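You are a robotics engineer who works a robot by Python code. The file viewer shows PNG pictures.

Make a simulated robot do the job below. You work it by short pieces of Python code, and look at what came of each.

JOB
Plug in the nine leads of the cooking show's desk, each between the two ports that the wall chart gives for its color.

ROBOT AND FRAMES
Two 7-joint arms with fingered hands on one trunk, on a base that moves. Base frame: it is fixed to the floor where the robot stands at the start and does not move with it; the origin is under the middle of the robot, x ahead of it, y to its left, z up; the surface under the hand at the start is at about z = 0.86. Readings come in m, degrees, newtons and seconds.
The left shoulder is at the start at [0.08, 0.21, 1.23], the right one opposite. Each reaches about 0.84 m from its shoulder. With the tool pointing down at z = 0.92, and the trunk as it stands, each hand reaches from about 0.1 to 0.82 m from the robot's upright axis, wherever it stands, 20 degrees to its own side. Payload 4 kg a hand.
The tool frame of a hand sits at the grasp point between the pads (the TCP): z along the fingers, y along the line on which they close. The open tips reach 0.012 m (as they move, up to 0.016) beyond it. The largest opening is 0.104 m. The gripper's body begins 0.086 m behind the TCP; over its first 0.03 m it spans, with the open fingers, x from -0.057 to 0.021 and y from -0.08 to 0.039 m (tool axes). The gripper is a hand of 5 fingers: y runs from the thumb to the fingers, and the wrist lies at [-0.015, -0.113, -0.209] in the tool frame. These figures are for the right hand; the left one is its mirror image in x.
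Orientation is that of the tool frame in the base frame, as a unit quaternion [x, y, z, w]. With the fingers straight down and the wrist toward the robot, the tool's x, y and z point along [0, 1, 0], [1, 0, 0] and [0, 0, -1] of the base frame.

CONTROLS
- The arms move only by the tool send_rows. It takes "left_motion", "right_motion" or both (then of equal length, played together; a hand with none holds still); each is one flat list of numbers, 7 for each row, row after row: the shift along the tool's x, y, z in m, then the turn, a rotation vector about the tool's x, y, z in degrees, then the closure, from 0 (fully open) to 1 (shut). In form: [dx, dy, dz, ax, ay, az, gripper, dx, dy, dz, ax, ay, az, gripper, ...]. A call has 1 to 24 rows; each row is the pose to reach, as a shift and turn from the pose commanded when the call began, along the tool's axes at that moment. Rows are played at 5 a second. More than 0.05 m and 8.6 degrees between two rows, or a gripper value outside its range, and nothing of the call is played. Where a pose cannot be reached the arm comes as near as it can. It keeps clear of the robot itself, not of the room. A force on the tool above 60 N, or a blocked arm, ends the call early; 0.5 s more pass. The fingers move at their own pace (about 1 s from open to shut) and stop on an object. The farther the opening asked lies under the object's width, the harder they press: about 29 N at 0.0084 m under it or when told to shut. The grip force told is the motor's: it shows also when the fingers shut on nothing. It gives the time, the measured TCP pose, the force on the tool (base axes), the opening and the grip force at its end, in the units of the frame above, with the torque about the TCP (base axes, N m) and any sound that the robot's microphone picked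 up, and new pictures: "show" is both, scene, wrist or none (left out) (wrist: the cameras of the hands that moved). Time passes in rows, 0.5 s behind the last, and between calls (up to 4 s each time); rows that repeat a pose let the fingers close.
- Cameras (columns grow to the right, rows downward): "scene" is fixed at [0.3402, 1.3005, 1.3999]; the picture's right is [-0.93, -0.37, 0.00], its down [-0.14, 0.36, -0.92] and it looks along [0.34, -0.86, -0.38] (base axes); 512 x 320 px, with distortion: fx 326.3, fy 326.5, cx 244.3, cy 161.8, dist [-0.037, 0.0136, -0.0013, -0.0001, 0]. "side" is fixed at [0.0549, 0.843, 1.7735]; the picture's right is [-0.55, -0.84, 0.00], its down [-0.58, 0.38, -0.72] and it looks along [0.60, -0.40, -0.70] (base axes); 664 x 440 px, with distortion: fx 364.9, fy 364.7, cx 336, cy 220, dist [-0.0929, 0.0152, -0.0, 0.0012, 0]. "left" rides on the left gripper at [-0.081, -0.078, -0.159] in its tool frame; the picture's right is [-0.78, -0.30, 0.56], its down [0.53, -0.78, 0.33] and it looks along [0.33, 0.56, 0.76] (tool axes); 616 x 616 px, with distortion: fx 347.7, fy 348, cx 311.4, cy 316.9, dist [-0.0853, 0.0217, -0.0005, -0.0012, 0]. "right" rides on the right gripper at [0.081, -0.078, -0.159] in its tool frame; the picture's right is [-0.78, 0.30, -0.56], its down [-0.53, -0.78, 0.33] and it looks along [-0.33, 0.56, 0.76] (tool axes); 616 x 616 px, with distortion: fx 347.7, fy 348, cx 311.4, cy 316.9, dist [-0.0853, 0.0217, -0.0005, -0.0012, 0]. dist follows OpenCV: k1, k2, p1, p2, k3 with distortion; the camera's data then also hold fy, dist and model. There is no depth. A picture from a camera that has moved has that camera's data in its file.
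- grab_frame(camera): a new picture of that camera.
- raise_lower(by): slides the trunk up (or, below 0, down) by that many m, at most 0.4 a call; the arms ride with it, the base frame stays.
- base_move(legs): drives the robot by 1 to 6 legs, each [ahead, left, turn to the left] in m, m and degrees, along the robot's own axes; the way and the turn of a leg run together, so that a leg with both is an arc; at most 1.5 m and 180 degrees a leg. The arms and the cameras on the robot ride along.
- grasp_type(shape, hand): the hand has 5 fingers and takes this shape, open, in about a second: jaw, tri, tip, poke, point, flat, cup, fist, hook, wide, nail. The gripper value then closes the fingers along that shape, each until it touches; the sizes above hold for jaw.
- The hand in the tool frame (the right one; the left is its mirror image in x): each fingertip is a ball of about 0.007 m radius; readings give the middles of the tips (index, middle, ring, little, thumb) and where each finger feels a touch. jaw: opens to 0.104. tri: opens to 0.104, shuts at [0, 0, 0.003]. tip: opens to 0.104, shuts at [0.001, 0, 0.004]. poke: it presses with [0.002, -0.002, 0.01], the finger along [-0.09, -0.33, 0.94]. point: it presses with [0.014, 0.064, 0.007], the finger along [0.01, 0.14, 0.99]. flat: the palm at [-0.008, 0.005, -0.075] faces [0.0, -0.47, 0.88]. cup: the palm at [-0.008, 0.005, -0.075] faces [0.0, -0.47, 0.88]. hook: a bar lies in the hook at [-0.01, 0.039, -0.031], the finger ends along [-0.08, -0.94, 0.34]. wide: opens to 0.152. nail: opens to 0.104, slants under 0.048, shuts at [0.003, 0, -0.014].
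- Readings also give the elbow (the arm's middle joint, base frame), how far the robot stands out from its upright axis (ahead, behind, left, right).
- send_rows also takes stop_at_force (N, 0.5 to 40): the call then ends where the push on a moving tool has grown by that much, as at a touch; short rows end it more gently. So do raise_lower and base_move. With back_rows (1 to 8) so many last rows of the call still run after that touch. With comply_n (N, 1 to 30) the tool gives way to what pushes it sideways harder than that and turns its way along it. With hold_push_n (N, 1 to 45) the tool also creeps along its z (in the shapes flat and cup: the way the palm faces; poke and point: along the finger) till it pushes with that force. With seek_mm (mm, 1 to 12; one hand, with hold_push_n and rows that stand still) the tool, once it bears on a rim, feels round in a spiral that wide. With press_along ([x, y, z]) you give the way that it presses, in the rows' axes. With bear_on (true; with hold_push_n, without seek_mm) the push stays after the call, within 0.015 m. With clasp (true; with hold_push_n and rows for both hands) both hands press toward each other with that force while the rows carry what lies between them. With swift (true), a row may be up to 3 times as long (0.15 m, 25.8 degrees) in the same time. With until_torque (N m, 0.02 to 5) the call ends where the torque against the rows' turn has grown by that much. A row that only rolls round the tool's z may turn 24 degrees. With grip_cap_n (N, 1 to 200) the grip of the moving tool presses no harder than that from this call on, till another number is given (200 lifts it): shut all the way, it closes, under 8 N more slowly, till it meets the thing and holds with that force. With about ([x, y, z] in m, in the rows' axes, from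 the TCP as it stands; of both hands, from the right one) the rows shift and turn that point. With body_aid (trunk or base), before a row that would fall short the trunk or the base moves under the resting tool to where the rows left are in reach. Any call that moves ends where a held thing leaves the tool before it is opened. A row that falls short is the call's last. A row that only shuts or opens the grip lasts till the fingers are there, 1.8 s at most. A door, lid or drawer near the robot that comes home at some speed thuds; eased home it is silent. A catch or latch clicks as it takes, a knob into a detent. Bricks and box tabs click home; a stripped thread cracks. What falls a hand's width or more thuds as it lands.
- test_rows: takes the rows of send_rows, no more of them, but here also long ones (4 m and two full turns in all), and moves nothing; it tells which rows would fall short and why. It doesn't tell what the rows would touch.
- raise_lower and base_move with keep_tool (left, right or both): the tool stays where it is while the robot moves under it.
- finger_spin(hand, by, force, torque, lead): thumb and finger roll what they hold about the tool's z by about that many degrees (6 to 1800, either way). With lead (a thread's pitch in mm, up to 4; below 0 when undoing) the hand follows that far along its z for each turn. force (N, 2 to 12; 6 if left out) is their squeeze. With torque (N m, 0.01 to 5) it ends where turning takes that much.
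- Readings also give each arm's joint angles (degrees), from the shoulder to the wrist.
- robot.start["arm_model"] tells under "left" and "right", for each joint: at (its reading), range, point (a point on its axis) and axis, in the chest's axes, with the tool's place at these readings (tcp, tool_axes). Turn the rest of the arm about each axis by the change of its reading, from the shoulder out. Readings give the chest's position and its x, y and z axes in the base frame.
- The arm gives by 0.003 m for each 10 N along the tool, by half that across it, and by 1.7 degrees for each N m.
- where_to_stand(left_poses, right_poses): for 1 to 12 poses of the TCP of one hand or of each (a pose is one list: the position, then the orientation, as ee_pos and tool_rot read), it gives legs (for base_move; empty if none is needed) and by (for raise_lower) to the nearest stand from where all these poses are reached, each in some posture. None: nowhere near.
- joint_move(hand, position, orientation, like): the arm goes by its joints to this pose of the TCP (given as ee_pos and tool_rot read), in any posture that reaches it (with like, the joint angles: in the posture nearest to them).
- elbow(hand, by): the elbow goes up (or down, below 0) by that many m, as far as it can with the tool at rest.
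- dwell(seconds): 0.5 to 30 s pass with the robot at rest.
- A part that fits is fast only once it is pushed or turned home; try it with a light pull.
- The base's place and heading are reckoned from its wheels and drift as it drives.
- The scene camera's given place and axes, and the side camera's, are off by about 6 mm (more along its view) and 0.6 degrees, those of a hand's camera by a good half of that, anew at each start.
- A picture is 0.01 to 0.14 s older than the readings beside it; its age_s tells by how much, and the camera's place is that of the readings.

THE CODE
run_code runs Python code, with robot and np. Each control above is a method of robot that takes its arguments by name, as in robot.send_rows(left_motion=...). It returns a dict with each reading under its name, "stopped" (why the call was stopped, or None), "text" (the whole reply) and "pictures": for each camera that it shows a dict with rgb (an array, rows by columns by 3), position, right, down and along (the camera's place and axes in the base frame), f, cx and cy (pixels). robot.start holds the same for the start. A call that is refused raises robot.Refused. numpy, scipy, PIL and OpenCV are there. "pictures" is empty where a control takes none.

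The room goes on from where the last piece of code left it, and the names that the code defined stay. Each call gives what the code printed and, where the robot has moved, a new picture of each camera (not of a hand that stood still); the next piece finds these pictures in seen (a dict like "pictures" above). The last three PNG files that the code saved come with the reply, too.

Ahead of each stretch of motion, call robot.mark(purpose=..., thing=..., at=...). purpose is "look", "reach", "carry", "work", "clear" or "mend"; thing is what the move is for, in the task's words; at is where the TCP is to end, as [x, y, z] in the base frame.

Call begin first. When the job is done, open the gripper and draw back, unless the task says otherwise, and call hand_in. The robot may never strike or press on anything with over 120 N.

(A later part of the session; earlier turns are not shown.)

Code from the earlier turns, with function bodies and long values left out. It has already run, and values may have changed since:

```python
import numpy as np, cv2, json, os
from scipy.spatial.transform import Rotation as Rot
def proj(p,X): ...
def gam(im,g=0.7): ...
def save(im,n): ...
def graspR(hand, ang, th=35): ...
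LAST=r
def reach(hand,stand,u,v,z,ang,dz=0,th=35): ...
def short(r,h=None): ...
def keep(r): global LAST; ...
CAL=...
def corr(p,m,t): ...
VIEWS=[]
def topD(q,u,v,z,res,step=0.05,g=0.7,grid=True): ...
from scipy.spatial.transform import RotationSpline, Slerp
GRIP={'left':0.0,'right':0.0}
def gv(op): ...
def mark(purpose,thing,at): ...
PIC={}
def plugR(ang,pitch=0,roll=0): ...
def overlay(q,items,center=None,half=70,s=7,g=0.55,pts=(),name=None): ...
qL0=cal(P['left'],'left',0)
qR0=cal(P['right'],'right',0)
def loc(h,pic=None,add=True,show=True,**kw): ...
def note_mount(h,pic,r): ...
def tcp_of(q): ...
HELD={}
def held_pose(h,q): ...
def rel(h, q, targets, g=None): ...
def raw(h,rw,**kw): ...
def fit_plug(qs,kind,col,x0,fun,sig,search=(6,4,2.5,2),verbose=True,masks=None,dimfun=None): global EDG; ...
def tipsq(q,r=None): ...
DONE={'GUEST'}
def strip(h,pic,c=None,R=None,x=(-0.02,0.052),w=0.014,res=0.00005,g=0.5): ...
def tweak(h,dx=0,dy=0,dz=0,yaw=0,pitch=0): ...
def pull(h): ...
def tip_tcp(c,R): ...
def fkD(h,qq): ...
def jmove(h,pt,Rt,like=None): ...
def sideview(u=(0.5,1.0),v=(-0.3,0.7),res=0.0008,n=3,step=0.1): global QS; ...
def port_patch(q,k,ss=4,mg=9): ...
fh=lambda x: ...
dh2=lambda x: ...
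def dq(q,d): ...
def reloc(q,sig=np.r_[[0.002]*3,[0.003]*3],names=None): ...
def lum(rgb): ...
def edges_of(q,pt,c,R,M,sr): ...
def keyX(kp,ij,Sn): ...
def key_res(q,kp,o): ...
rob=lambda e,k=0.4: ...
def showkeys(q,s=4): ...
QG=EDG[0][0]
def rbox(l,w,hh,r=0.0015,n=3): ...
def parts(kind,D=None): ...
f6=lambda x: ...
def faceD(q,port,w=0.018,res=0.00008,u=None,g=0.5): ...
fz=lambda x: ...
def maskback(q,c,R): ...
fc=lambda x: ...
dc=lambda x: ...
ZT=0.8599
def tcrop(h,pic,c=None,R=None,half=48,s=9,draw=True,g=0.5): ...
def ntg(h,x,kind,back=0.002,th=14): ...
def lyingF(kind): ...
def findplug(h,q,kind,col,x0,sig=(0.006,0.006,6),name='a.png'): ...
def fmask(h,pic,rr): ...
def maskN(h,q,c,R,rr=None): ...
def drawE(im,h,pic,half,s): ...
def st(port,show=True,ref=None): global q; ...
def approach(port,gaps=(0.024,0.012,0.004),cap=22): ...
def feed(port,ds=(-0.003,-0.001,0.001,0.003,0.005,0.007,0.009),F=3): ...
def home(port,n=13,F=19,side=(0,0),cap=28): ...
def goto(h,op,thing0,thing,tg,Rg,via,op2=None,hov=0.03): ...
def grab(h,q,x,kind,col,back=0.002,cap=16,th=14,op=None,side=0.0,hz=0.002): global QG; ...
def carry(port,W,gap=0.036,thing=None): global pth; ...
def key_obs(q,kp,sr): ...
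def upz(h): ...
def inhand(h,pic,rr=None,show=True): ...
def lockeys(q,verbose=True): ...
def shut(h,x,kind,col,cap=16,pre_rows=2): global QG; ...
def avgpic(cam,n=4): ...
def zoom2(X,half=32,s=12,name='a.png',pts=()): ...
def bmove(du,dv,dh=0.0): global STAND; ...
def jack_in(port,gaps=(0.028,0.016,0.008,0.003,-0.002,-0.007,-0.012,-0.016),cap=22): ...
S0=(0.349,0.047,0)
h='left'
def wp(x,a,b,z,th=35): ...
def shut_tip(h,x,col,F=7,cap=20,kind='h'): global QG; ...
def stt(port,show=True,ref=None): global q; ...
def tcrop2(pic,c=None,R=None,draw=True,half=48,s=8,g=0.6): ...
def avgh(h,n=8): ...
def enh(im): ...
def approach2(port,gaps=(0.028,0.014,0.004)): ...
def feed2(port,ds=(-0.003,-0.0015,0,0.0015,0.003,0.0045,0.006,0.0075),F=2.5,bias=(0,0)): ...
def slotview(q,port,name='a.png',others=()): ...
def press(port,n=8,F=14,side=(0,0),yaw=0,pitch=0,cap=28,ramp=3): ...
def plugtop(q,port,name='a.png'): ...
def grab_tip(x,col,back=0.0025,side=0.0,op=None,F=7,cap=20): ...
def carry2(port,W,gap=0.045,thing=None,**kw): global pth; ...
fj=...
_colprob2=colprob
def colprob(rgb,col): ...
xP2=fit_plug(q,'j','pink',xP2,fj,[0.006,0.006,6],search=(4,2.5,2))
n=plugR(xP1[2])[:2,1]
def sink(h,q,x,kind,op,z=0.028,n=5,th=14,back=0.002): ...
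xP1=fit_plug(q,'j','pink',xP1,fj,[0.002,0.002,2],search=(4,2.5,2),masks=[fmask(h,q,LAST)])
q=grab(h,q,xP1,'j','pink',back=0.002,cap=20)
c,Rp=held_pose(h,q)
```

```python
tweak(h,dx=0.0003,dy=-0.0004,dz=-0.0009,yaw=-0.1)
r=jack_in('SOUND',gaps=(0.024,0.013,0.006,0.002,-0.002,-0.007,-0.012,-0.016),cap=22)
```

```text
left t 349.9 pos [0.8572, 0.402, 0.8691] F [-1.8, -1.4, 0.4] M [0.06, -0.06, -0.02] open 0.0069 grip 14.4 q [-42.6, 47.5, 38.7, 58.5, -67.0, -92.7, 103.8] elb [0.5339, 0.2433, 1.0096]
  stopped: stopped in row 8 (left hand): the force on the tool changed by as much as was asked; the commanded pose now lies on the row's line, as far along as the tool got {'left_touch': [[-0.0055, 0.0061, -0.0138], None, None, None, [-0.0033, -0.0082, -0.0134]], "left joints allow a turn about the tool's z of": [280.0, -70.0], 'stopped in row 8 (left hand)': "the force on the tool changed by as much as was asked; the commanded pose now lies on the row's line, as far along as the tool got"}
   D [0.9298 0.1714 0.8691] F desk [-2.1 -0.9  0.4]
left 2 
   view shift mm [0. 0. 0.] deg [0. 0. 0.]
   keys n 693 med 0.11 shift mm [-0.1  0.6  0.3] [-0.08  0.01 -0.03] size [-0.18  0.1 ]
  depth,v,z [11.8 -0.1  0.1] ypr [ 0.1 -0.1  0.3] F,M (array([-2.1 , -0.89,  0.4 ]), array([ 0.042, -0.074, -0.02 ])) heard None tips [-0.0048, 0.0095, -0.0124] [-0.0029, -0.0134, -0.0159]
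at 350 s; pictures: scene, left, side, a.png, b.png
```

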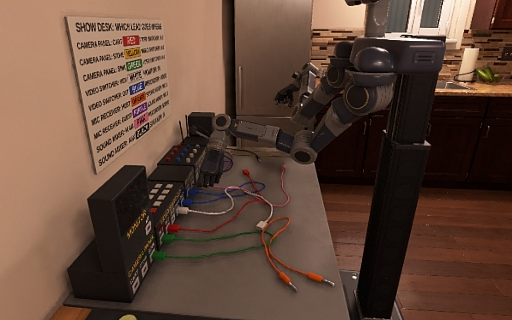

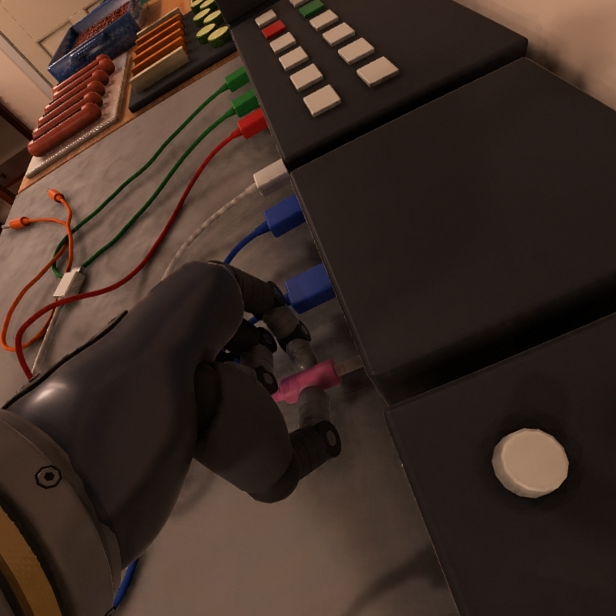

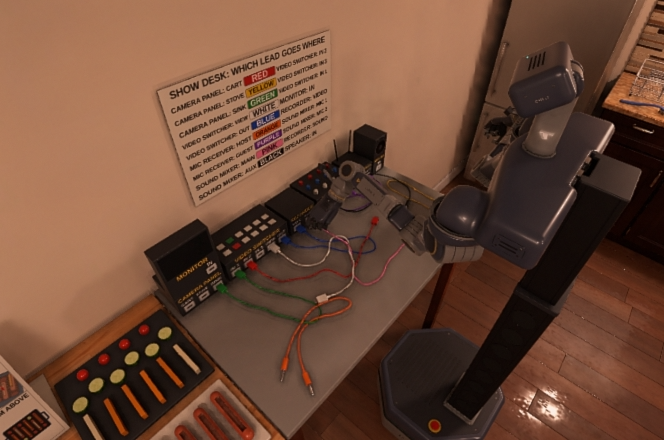

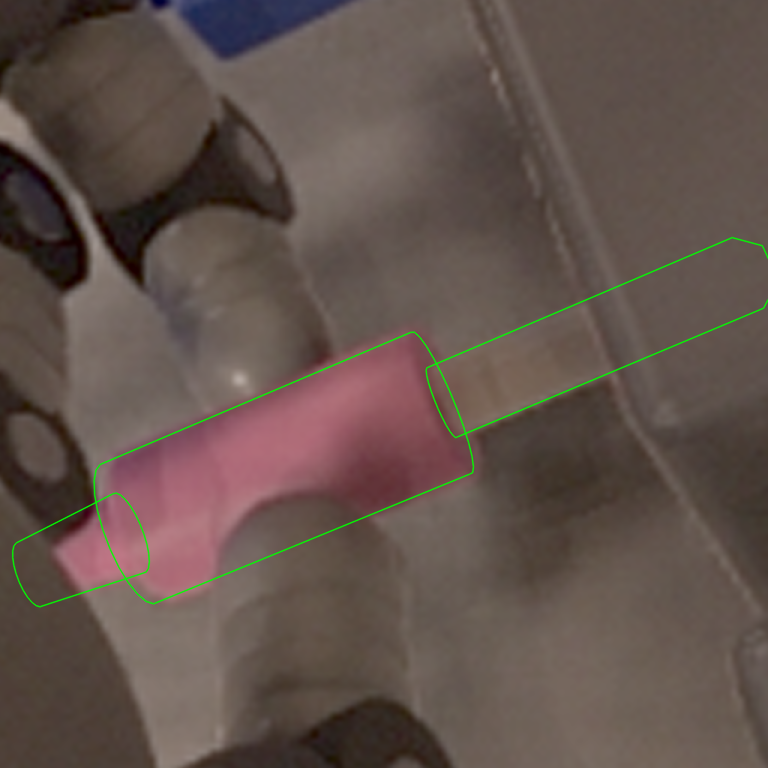

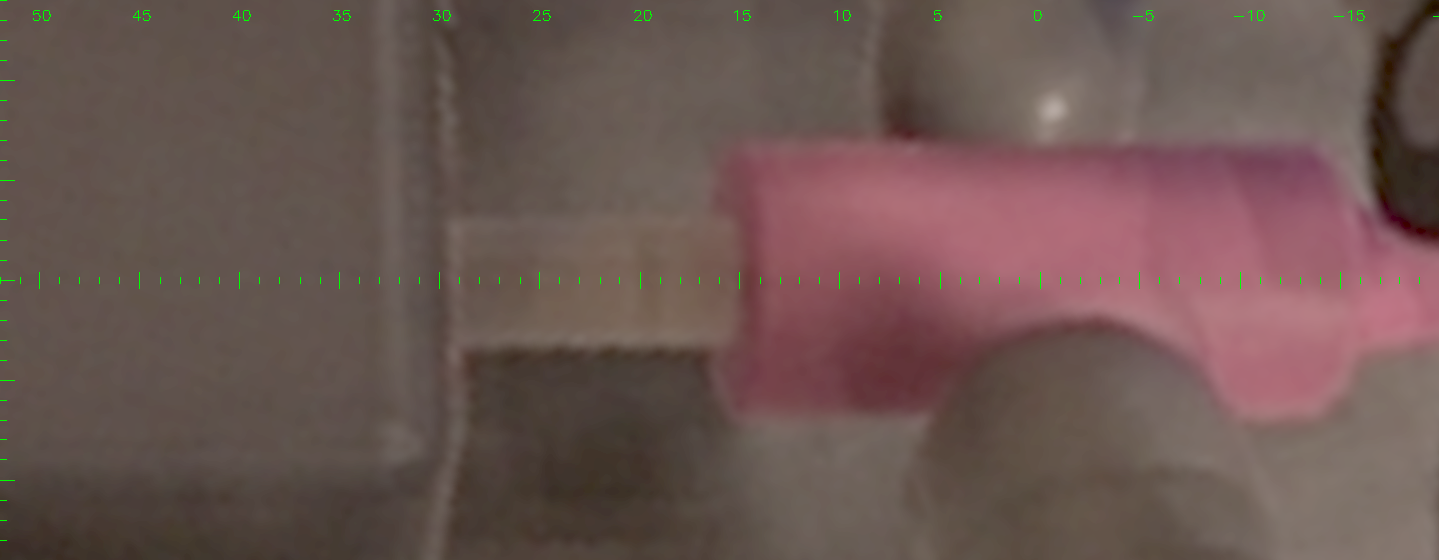

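```python
r=home('SOUND',n=18,F=19,side=(0,0.0005))
if r.get('heard')=='snap':
    r=pull(h)
save(sideview(),'b.png'); save(topD(avgpic('scene'),(0.5,1.0),(-0.3,0.7),ZT+0.005,0.0008,step=0.1,g=0.6),'c.png')
```

```text
left t 353.8 pos [0.8772, 0.4073, 0.8699] F [-10.2, -4.9, 2.2] M [0.09, -0.16, 0.01] open 0.007 grip 28.0 q [-39.0, 51.2, 37.8, 51.4, -67.9, -90.9, 105.7] elb [0.5514, 0.2489, 1.0244]
  stopped: None {'left_mean force': [-10.83, -4.62, 1.72], 'left_touch': [[-0.0023, 0.0067, -0.0143], None, None, None, [-0.0029, -0.0087, -0.0142]], 'right_mean force': [-0.06, -0.01, 0.08], "left joints allow a turn about the tool's z of": [260.0, -60.0], 'heard': 'snap'}
   D [0.9505 0.1714 0.8699] F desk [-11.1  -2.1   2.2]
left 2 
   view shift mm [0. 0. 0.] deg [0. 0. 0.]
   keys n 734 med 0.1 shift mm [-0.8  0.5 -0.1] [-0.11 -0.01 -0.05] size [-0.25  0.1 ]
  depth,v,z [31.2 -0.9  0.9] ypr [ 0.1 -0.1  0.3] F,M (array([-11.66,  -1.65,   1.72]), array([ 0.045, -0.178,  0.01 ])) heard snap tips [-0.0038, 0.0103, -0.0137] [-0.0018, -0.0125, -0.0167]
left t 355.2 pos [0.8748, 0.4065, 0.8705] F [3.9, 0.0, 0.2] M [0.0, 0.11, -0.05] open 0.0062 grip 28.1 q [-39.9, 50.2, 37.8, 53.6, -67.5, -91.3, 104.9] elb [0.5442, 0.2518, 1.0198]
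  stopped: None {'left_mean force': [1.81, -0.9, 0.74], 'left_touch': [[-0.0037, 0.0065, -0.0139], None, None, None, [-0.0037, -0.0088, -0.0141]], 'right_mean force': [-0.18, -0.16, 0.01], "left joints allow a turn about the tool's z of": [270.0, -70.0]}
   D [0.948  0.1712 0.8705] F desk [ 3.8 -1.   0.2]
pull [ 3.77 -1.01  0.2 ] moved mm -2.5
at 355 s; pictures: scene, left, side, a.png, b.png, c.png
```

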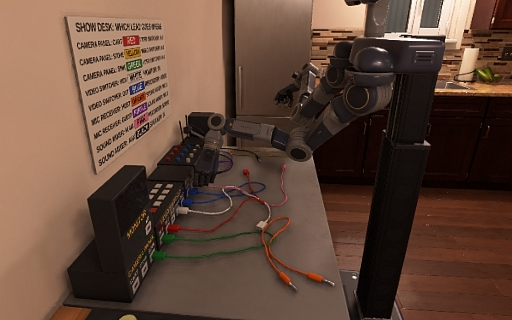

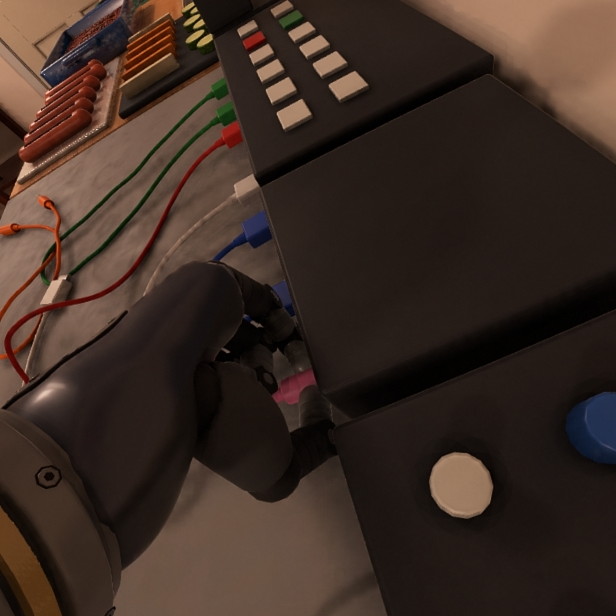

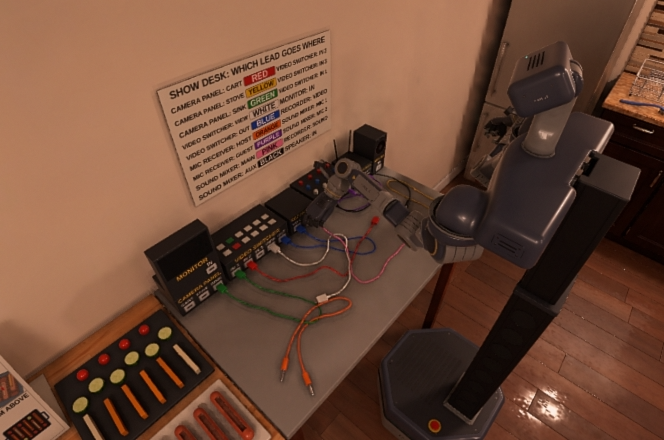

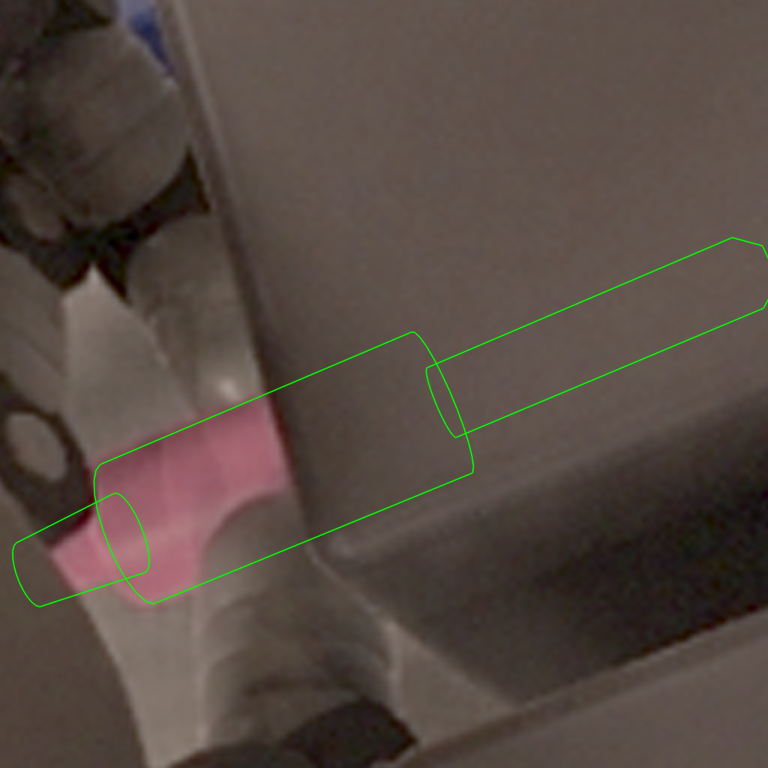

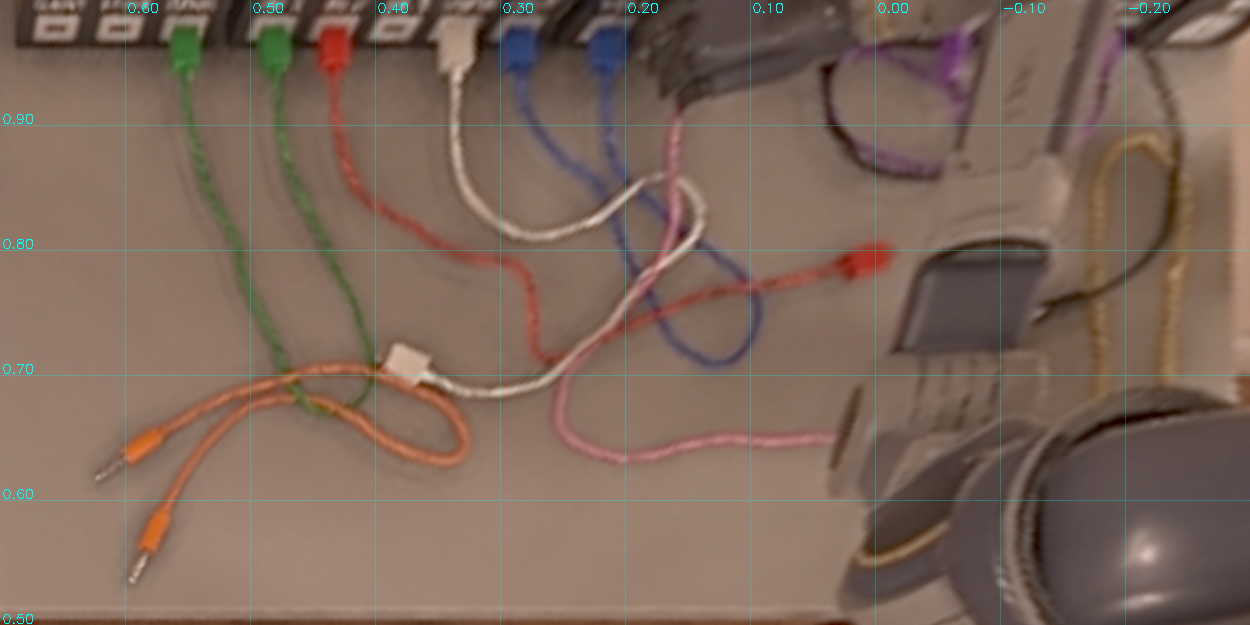

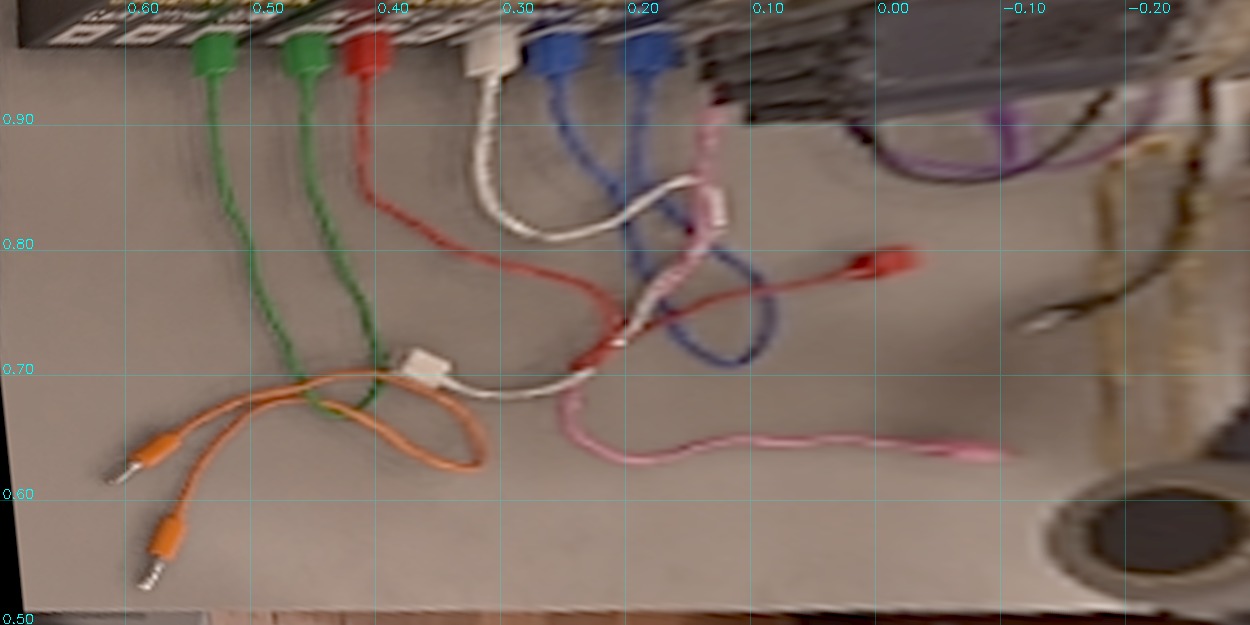

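```python
DONE.add('SOUND')
print(len(VIEWS),[k for k in VIEWS[-1]])
ims=[]
for i,v in enumerate(VIEWS):
    pic=v.get('pic')
    if pic is None or 'rgb' not in pic or v.get('cam') not in ('left','right'): continue
    qq=corr(pic,CAL['mount'][v['cam']]+v.get('d',0),CAL['stand'][v['stand']]) if 'stand' in v else None
    if qq is None: continue
    X=np.array([0.66,0.12,0.865]); 
    if (X-qq['position'])@qq['along']<0.05: continue
    uv=proj(qq,X)
    if uv.min()>0 and uv.max()<616:
        im=topD(qq,(0.6,0.76),(0.0,0.26),0.865,0.0008,grid=False); cv2.putText(im,str(i),(5,20),0,0.6,(0,255,0),2); ims.append(im)
print(len(ims))
if ims:
    ims=ims[-16:]
    while len(ims)%4: ims.append(ims[0]*0)
    save(np.vstack([np.hstack(ims[i:i+4]) for i in range(0,len(ims),4)]),'a.png')
zoom2([0.725,0.23,0.87],half=26,s=15,name='b.png')
```

```text
37 ['p', 'cam', 's', 'obs', 'd']
0
at 355 s; pictures: b.png
```

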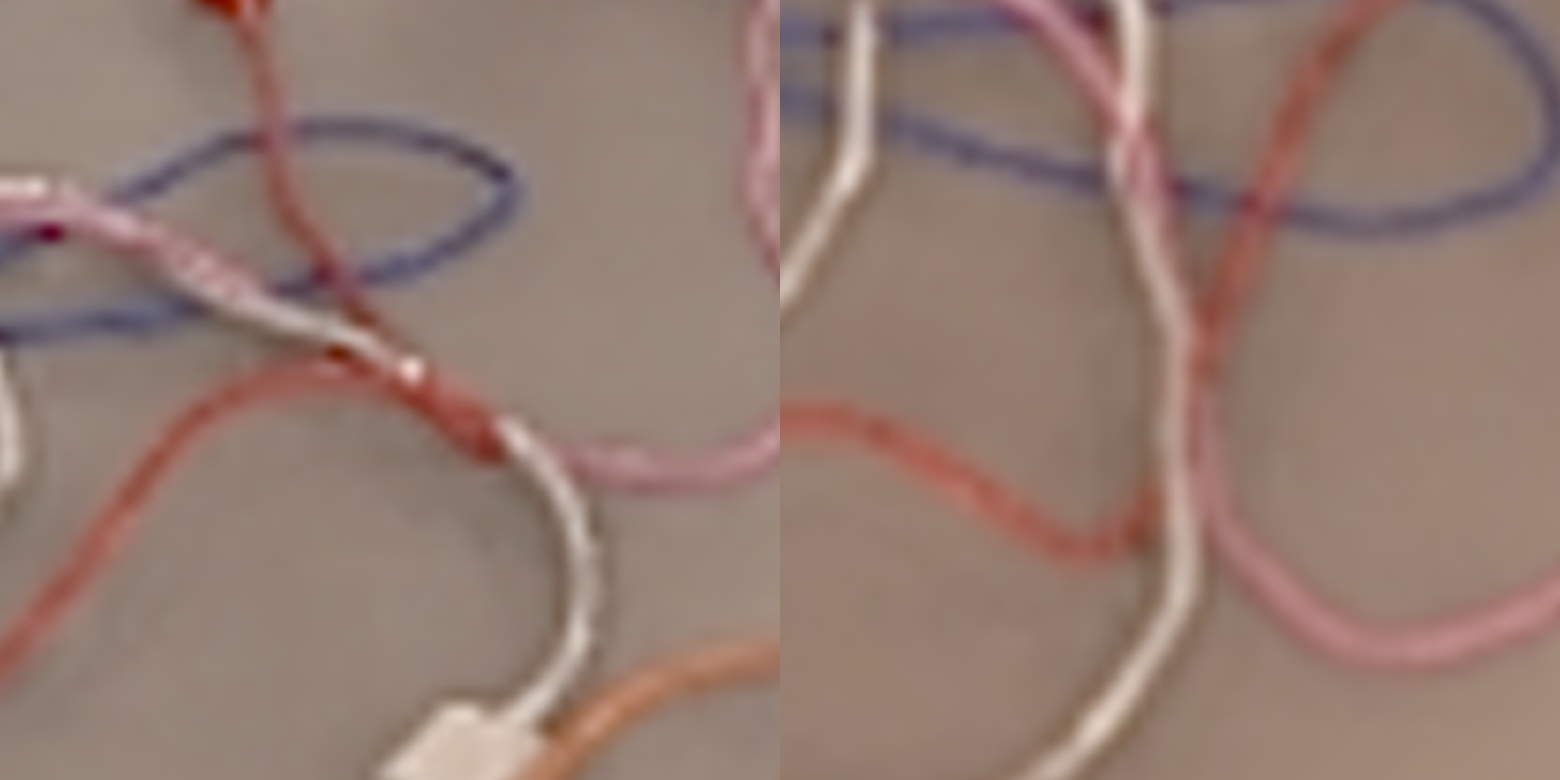

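```python
ims=[]
for i,v in enumerate(VIEWS):
    pic=v['p']
    if 'rgb' not in pic or v.get('cam') not in ('left','right'): continue
    qq=corr(pic,CAL['mount'][v['cam']]+v.get('d',0),CAL['stand'][v['s']])
    X=np.array([0.66,0.13,0.865]); 
    if (X-qq['position'])@qq['along']<0.05: continue
    uv=proj(qq,X)
    if uv.min()>-60 and uv.max()<680:
        im=topD(qq,(0.6,0.78),(0.0,0.28),0.865,0.0008,grid=False); cv2.putText(im,str(i),(5,20),0,0.6,(0,255,0),2); ims.append(im)
print(len(ims))
if ims:
    ims=ims[-24:]
    while len(ims)%4: ims.append(ims[0]*0)
    save(np.vstack([np.hstack(ims[i:i+4]) for i in range(0,len(ims),4)]),'a.png')
```

```text
0
at 355 s; pictures: none, as the robot has not moved
```

```python
print([k for k in VIEWS[-1]['p']])
c=[k for k,v in globals().items() if isinstance(v,dict) and 'rgb' in v and 'position' in v]; print(c)
ims=[]
for k in c:
    qq=globals()[k]
    if qq['rgb'].shape[0]==616:
        im=cv2.resize(gam(qq['rgb'],0.6),(308,308),interpolation=cv2.INTER_AREA); cv2.putText(im,k,(5,20),0,0.6,(0,255,0),2); ims.append(im)
ims=ims[:20]
while len(ims)%5: ims.append(ims[0]*0)
save(np.vstack([np.hstack(ims[i:i+5]) for i in range(0,len(ims),5)]),'a.png')
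```

```text
['position', 'right', 'down', 'along', 'f', 'cx', 'cy', 'fy', 'dist', 'model', 'age_s']
['q', 'avg', 'ps', 'a', 'qL1', 'qR1', 'qL0', 'qR0', 'H1', 'qS', 'qq', 'qa', 'G0', 'ql', 'qs', 'qc', 'V1', 'qr', 'QS', 'QB', 'vv', 'QN', 'qP', 'x_', 'QN2', 'QG', 'QI', 'QJ', 'pc', 'qt', 'QK', 'QH1', 'QNk', 'QO', 'QG2', 'QC2', 'QD', 'QS1', 'QW', 'QA2', 'QC']
at 355 s; pictures: a.png
```

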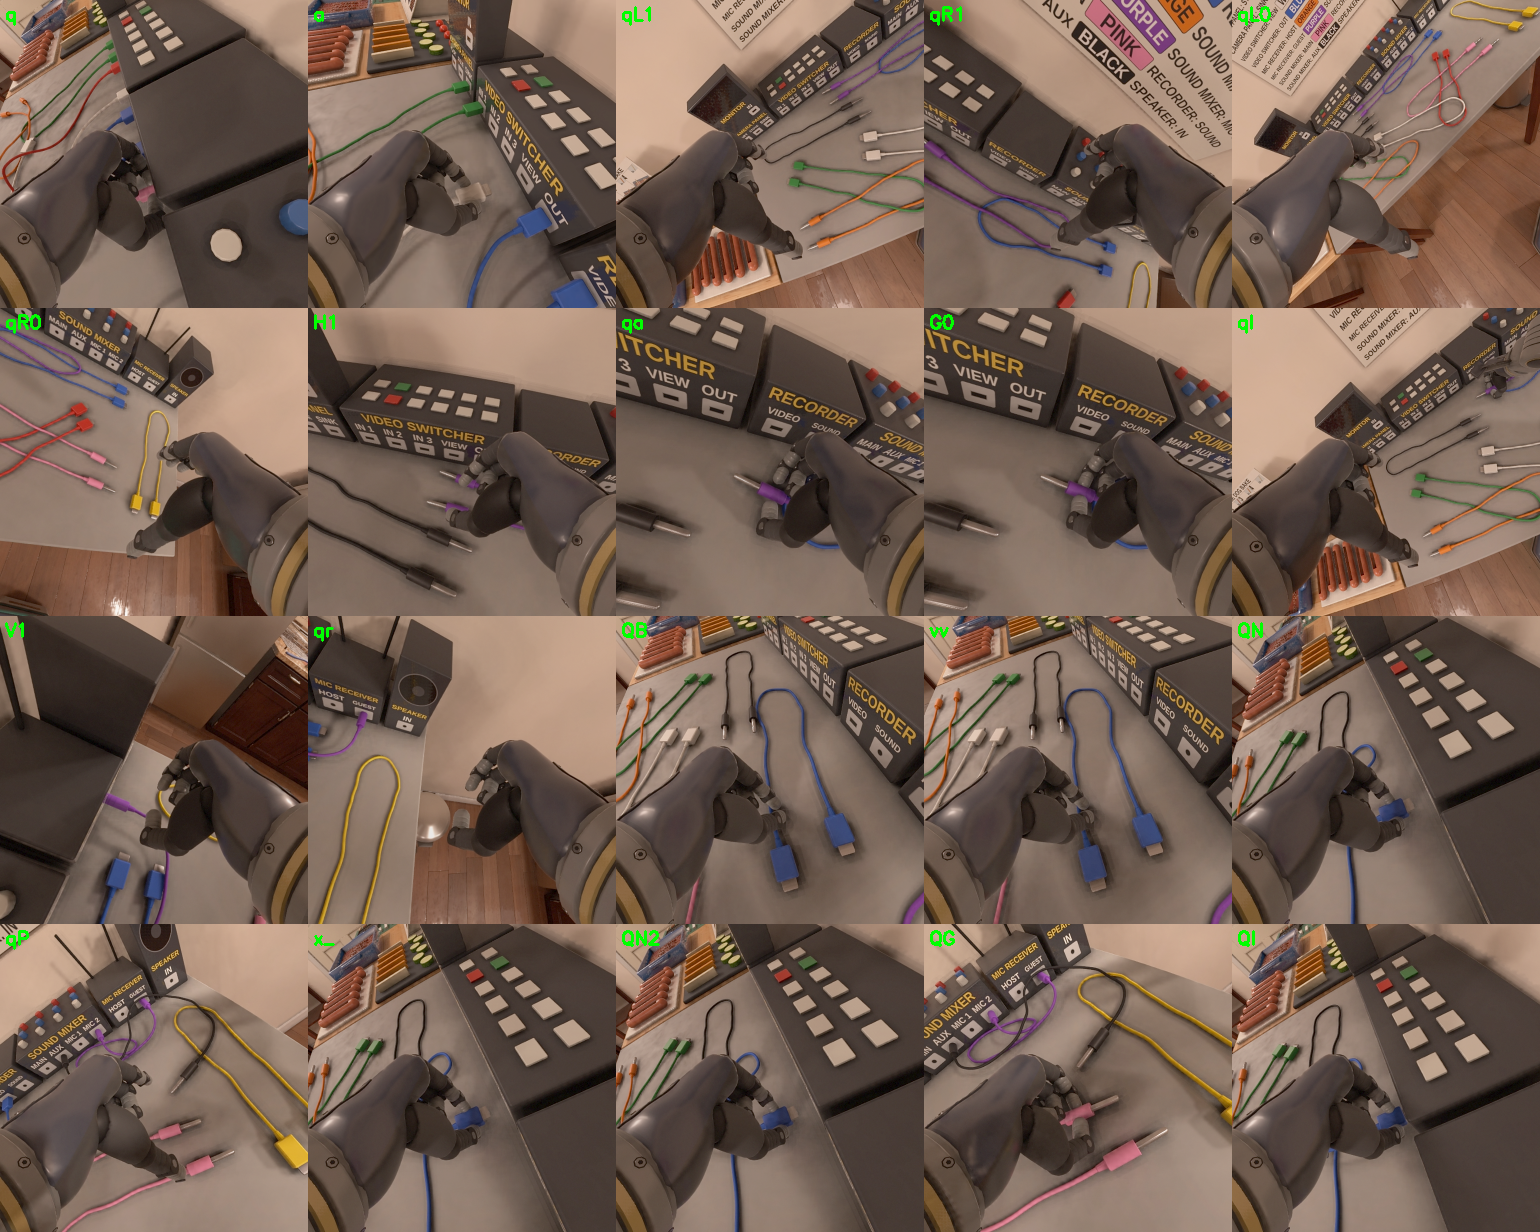

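```python
A=cv2.resize(gam(qR0['rgb'],0.6)[170:400,0:230],None,fx=3.4,fy=3.4,interpolation=cv2.INTER_CUBIC)
B=cv2.resize(gam(qL0['rgb'],0.6)[130:260,350:480],(A.shape[1],A.shape[0]),interpolation=cv2.INTER_CUBIC)
save(np.hstack([A,B]),'a.png')
```

```text
at 355 s; pictures: a.png
```

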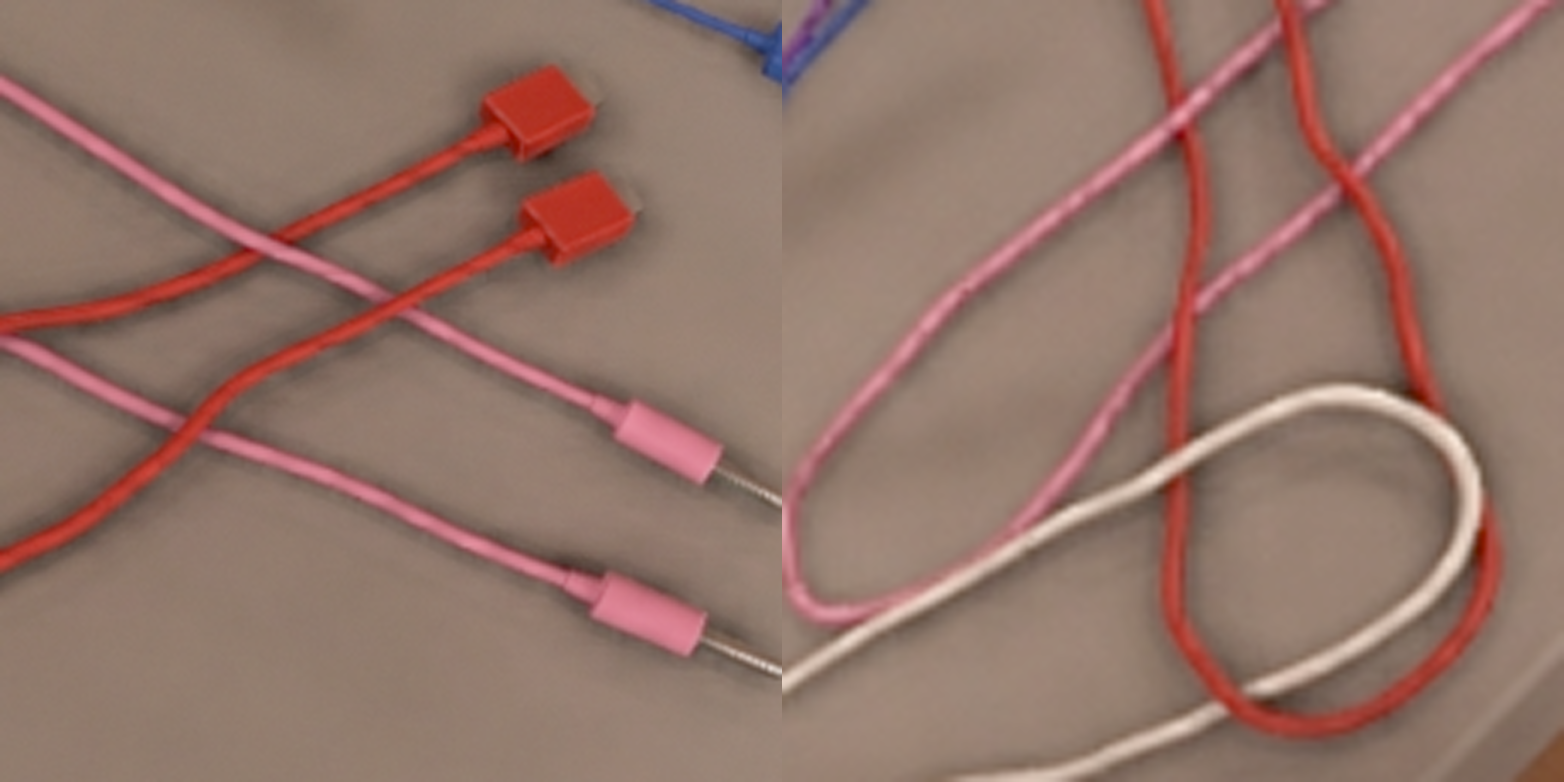

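```python
print(reach('left',S0,0.793,0.007,0.87,-76,dz=-0.005,th=35))
TH=35
Rg=graspR(h,-76,35); tg=tip_tcp([0.793,0.007,ZT+0.009],Rg)
q=goto(h,0.021,'pink lead','red lead',tg,Rg,[((0.89,0.14,0.945),graspR(h,-12,18)),((0.82,0.05,0.95),graspR(h,-50,28))],op2=0.03,hov=0.05)
r=keep(robot.grasp_type(shape='tip',hand='left')); short(r,h); GRIP[h]=0.0
avgh(h,3); q=lockeys(loc(h,add=False)); save(sideview(),'b.png')
f=lyingF('h')
xRa=fit_plug(q,'r','red',[0.793,0.007,-76],f,[0.006,0.006,8],search=(9,6,4,2.5,2))
overlay(q,[('h',)+f(xRa)],half=60,s=8,name='a.png',pts=tipsq(q));
```

```text
41
left t 357.9 pos [0.8652, 0.4041, 0.893] F [-0.1, -0.3, 0.1] M [-0.02, 0.01, 0.04] open 0.0212 grip 0.0 q [-41.4, 50.0, 37.3, 58.6, -67.6, -94.6, 101.7] elb [0.546, 0.2431, 1.0189]
  stopped: None {"left joints allow a turn about the tool's z of": [280.0, -70.0]}
   D [0.9381 0.1714 0.893 ] err mm [-1.9  0.2 -1.5] deg [-0.1  0.1  0.1] rows 4
left t 361.2 pos [0.7679, 0.2101, 0.9246] F [0.0, 0.5, -0.3] M [0.0, -0.01, 0.01] open 0.0296 grip 0.0 q [-63.1, 7.2, 32.9, 113.2, -9.1, -70.4, 54.6] elb [0.3588, 0.3323, 0.9237]
  stopped: None {"left joints allow a turn about the tool's z of": [240.0, -200.0]}
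   D [0.7938 0.0092 0.9246] err mm [0.7 0.  2.7] deg [ 0.2  0.1 -0. ] rows 12
left 2 MAIN(-0.4,0.5|0.99) MIC1(-0.6,0.6|0.99) HOST(-0.8,0.6|0.98) SPK(-0.8,0.5|0.99)
   view shift mm [-0.  -0.5  0.5] deg [ 0.02  0.01 -0.01]
left t 362.1 pos [0.7679, 0.2101, 0.9246] F [-0.3, -0.1, -0.2] M [-0.01, 0.01, 0.0] open 0.0915 grip 0.2 q [-63.1, 7.2, 32.9, 113.2, -9.1, -70.4, 54.6] elb [0.3588, 0.3323, 0.9237]
left 2 MAIN(-0.5,0.4|0.99) MIC1(-0.6,0.6|0.99) HOST(-0.8,0.6|0.98) SPK(-0.8,0.6|0.99)
   view shift mm [-0.  -0.6  0.5] deg [ 0.02  0.01 -0.02]
red fit [  0.7918   0.0079 -74.7659] n 115 inl 108 med px 0.07
crop origin 259 363 scale 8
at 363 s; pictures: scene, left, side, b.png, a.png
```

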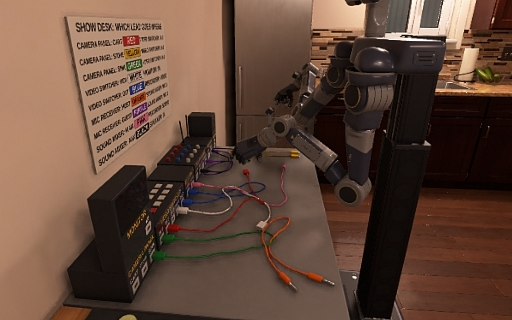

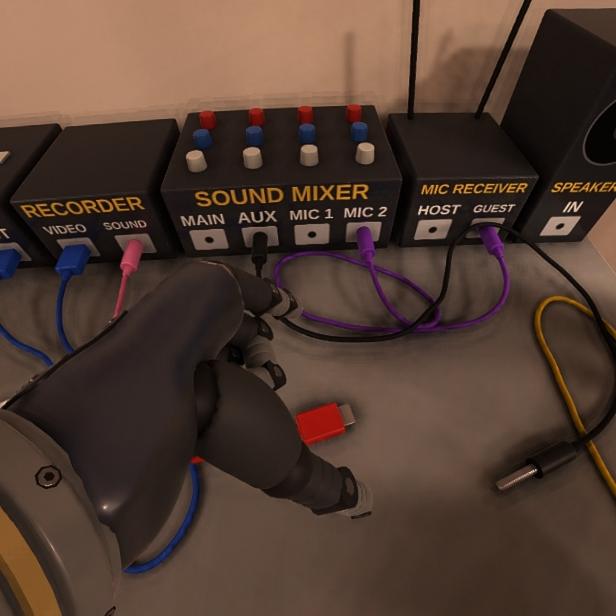

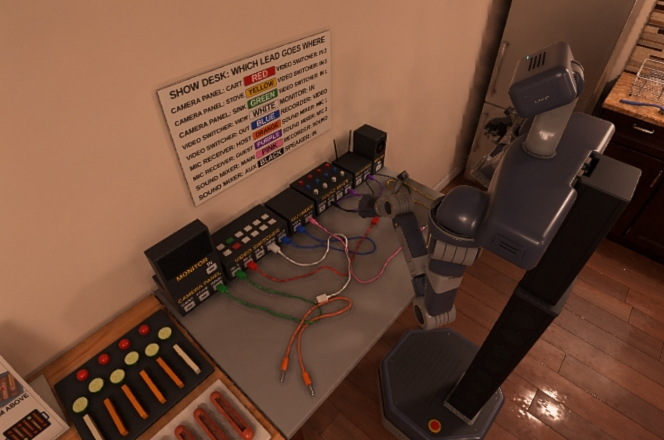

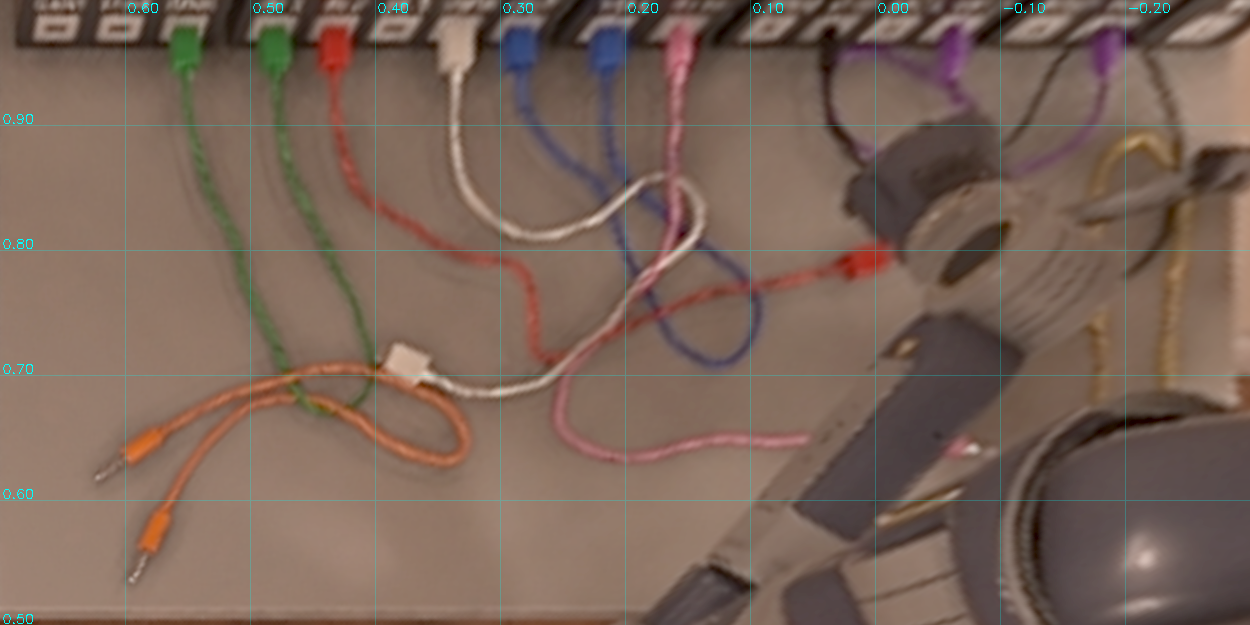

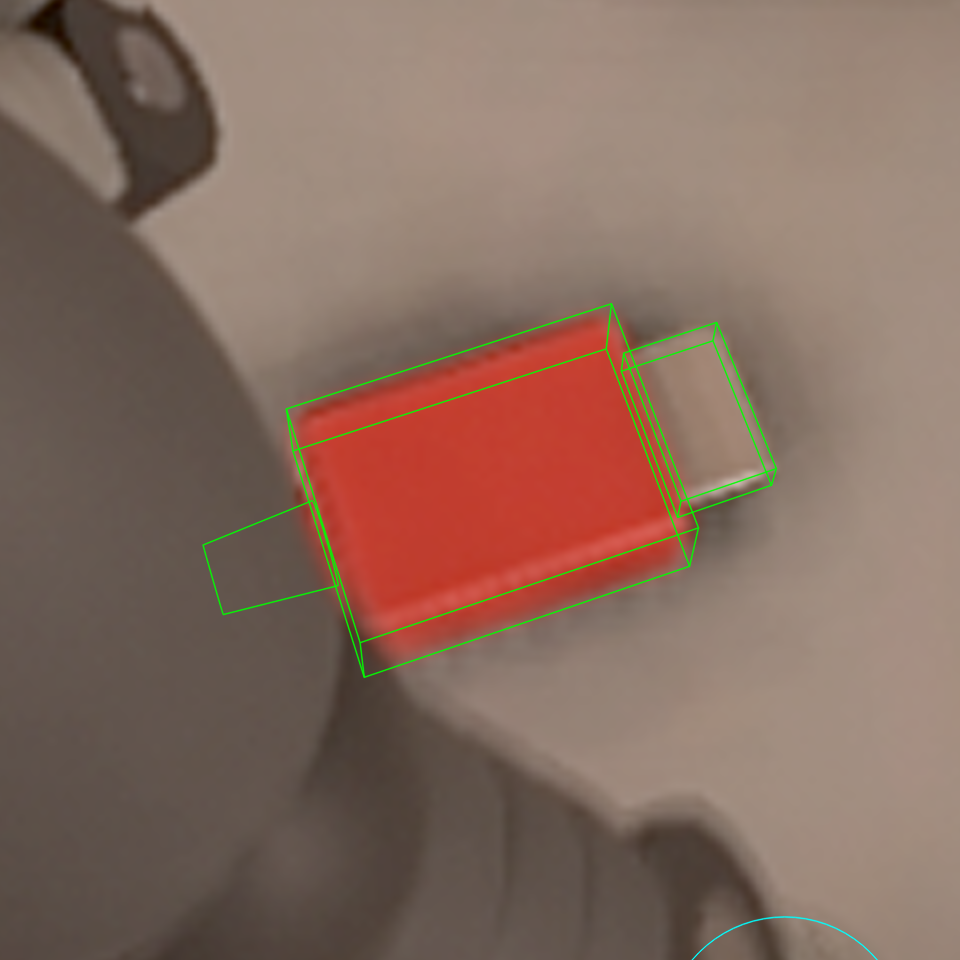

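```python
def grab_tip(x,col,back=0.003,side=0.0,op=None,F=7,cap=20,fr=(0.65,0.3)):
    g=GRIP[h] if op is None else gv(op); p,R=tcp_of(q); t0=wp(x,-back,side,0.0105)[0]; dz=p[2]-t0[2]
    T=[wp(x,-back-0.002*k,side,0.0105+max(k*dz,0.009)) for k in fr]+[wp(x,-back,side,0.0105+0.003),wp(x,-back,side,0.0105)]
    r=raw(h,rel(h,q,T,g))
    return shut_tip(h,x,col,F=F,cap=cap)
mark('reach','red lead',wp(xRa,-0.003,0,0.0105)[0])
q,xRa=grab_tip(xRa,'red',op=0.03,fr=(0.85,0.65,0.42,0.2))
H0={k:(v.copy() if hasattr(v,'copy') else v) for k,v in HELD[h].items()}; print('up',upz(h))
```

```text
left t 364.8 pos [0.7659, 0.2137, 0.8729] F [-0.1, 0.0, 0.0] M [0.0, -0.01, 0.0] open 0.0282 grip 4.9 q [-64.5, 0.1, 31.1, 107.7, -10.9, -59.5, 62.9] elb [0.3348, 0.36, 0.9265]
  stopped: None {'left_touch': [[-0.0015, 0.0115, 0.0028], None, None, None, [-0.0005, -0.0098, 0.0028]], "left joints allow a turn about the tool's z of": [230.0, -200.0]}
   D [0.7928 0.0132 0.8729] F desk [-0.1  0.   0. ]
left t 366.7 pos [0.7665, 0.213, 0.8704] F [0.7, 2.2, 5.6] M [-0.05, 0.08, -0.05] open 0.0194 grip 20.1 q [-64.4, -0.2, 31.0, 107.3, -10.7, -58.7, 63.2] elb [0.3329, 0.3609, 0.9266]
  stopped: None {'left_mean force': [-0.36, 0.2, 6.02], 'left_touch': [[-0.0039, 0.0117, 0.0046], None, None, None, [-0.0025, -0.0108, 0.0042]], 'right_mean force': [-0.06, 0.05, -0.06], "left joints allow a turn about the tool's z of": [230.0, -200.0]}
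   D [0.7932 0.0124 0.8704] tips [-0.0038, 0.0161, 0.0044] [-0.0014, -0.014, 0.0025]
left 2 MAIN(-0.5,1.3|0.99) MIC1(-0.7,1.6|0.99) HOST(-0.9,2.1|0.98)
   view shift mm [ 0.5 -0.5  0.9] deg [ 0.05  0.07 -0.13]
red fit [  0.7951   0.0068 -80.5884] n 98 inl 83 med px 0.21
in hand: centre [-2.1  1.5  8.3] skew yaw,pitch(-up),roll [-6.1  0.4 -0.2]
crop origin 265 325 scale 8
[-2.4 14.5  4.2]
[ -2.3 -15.8   4.3]
up -0.00564475987782975
at 367 s; pictures: scene, left, side, a.png
```

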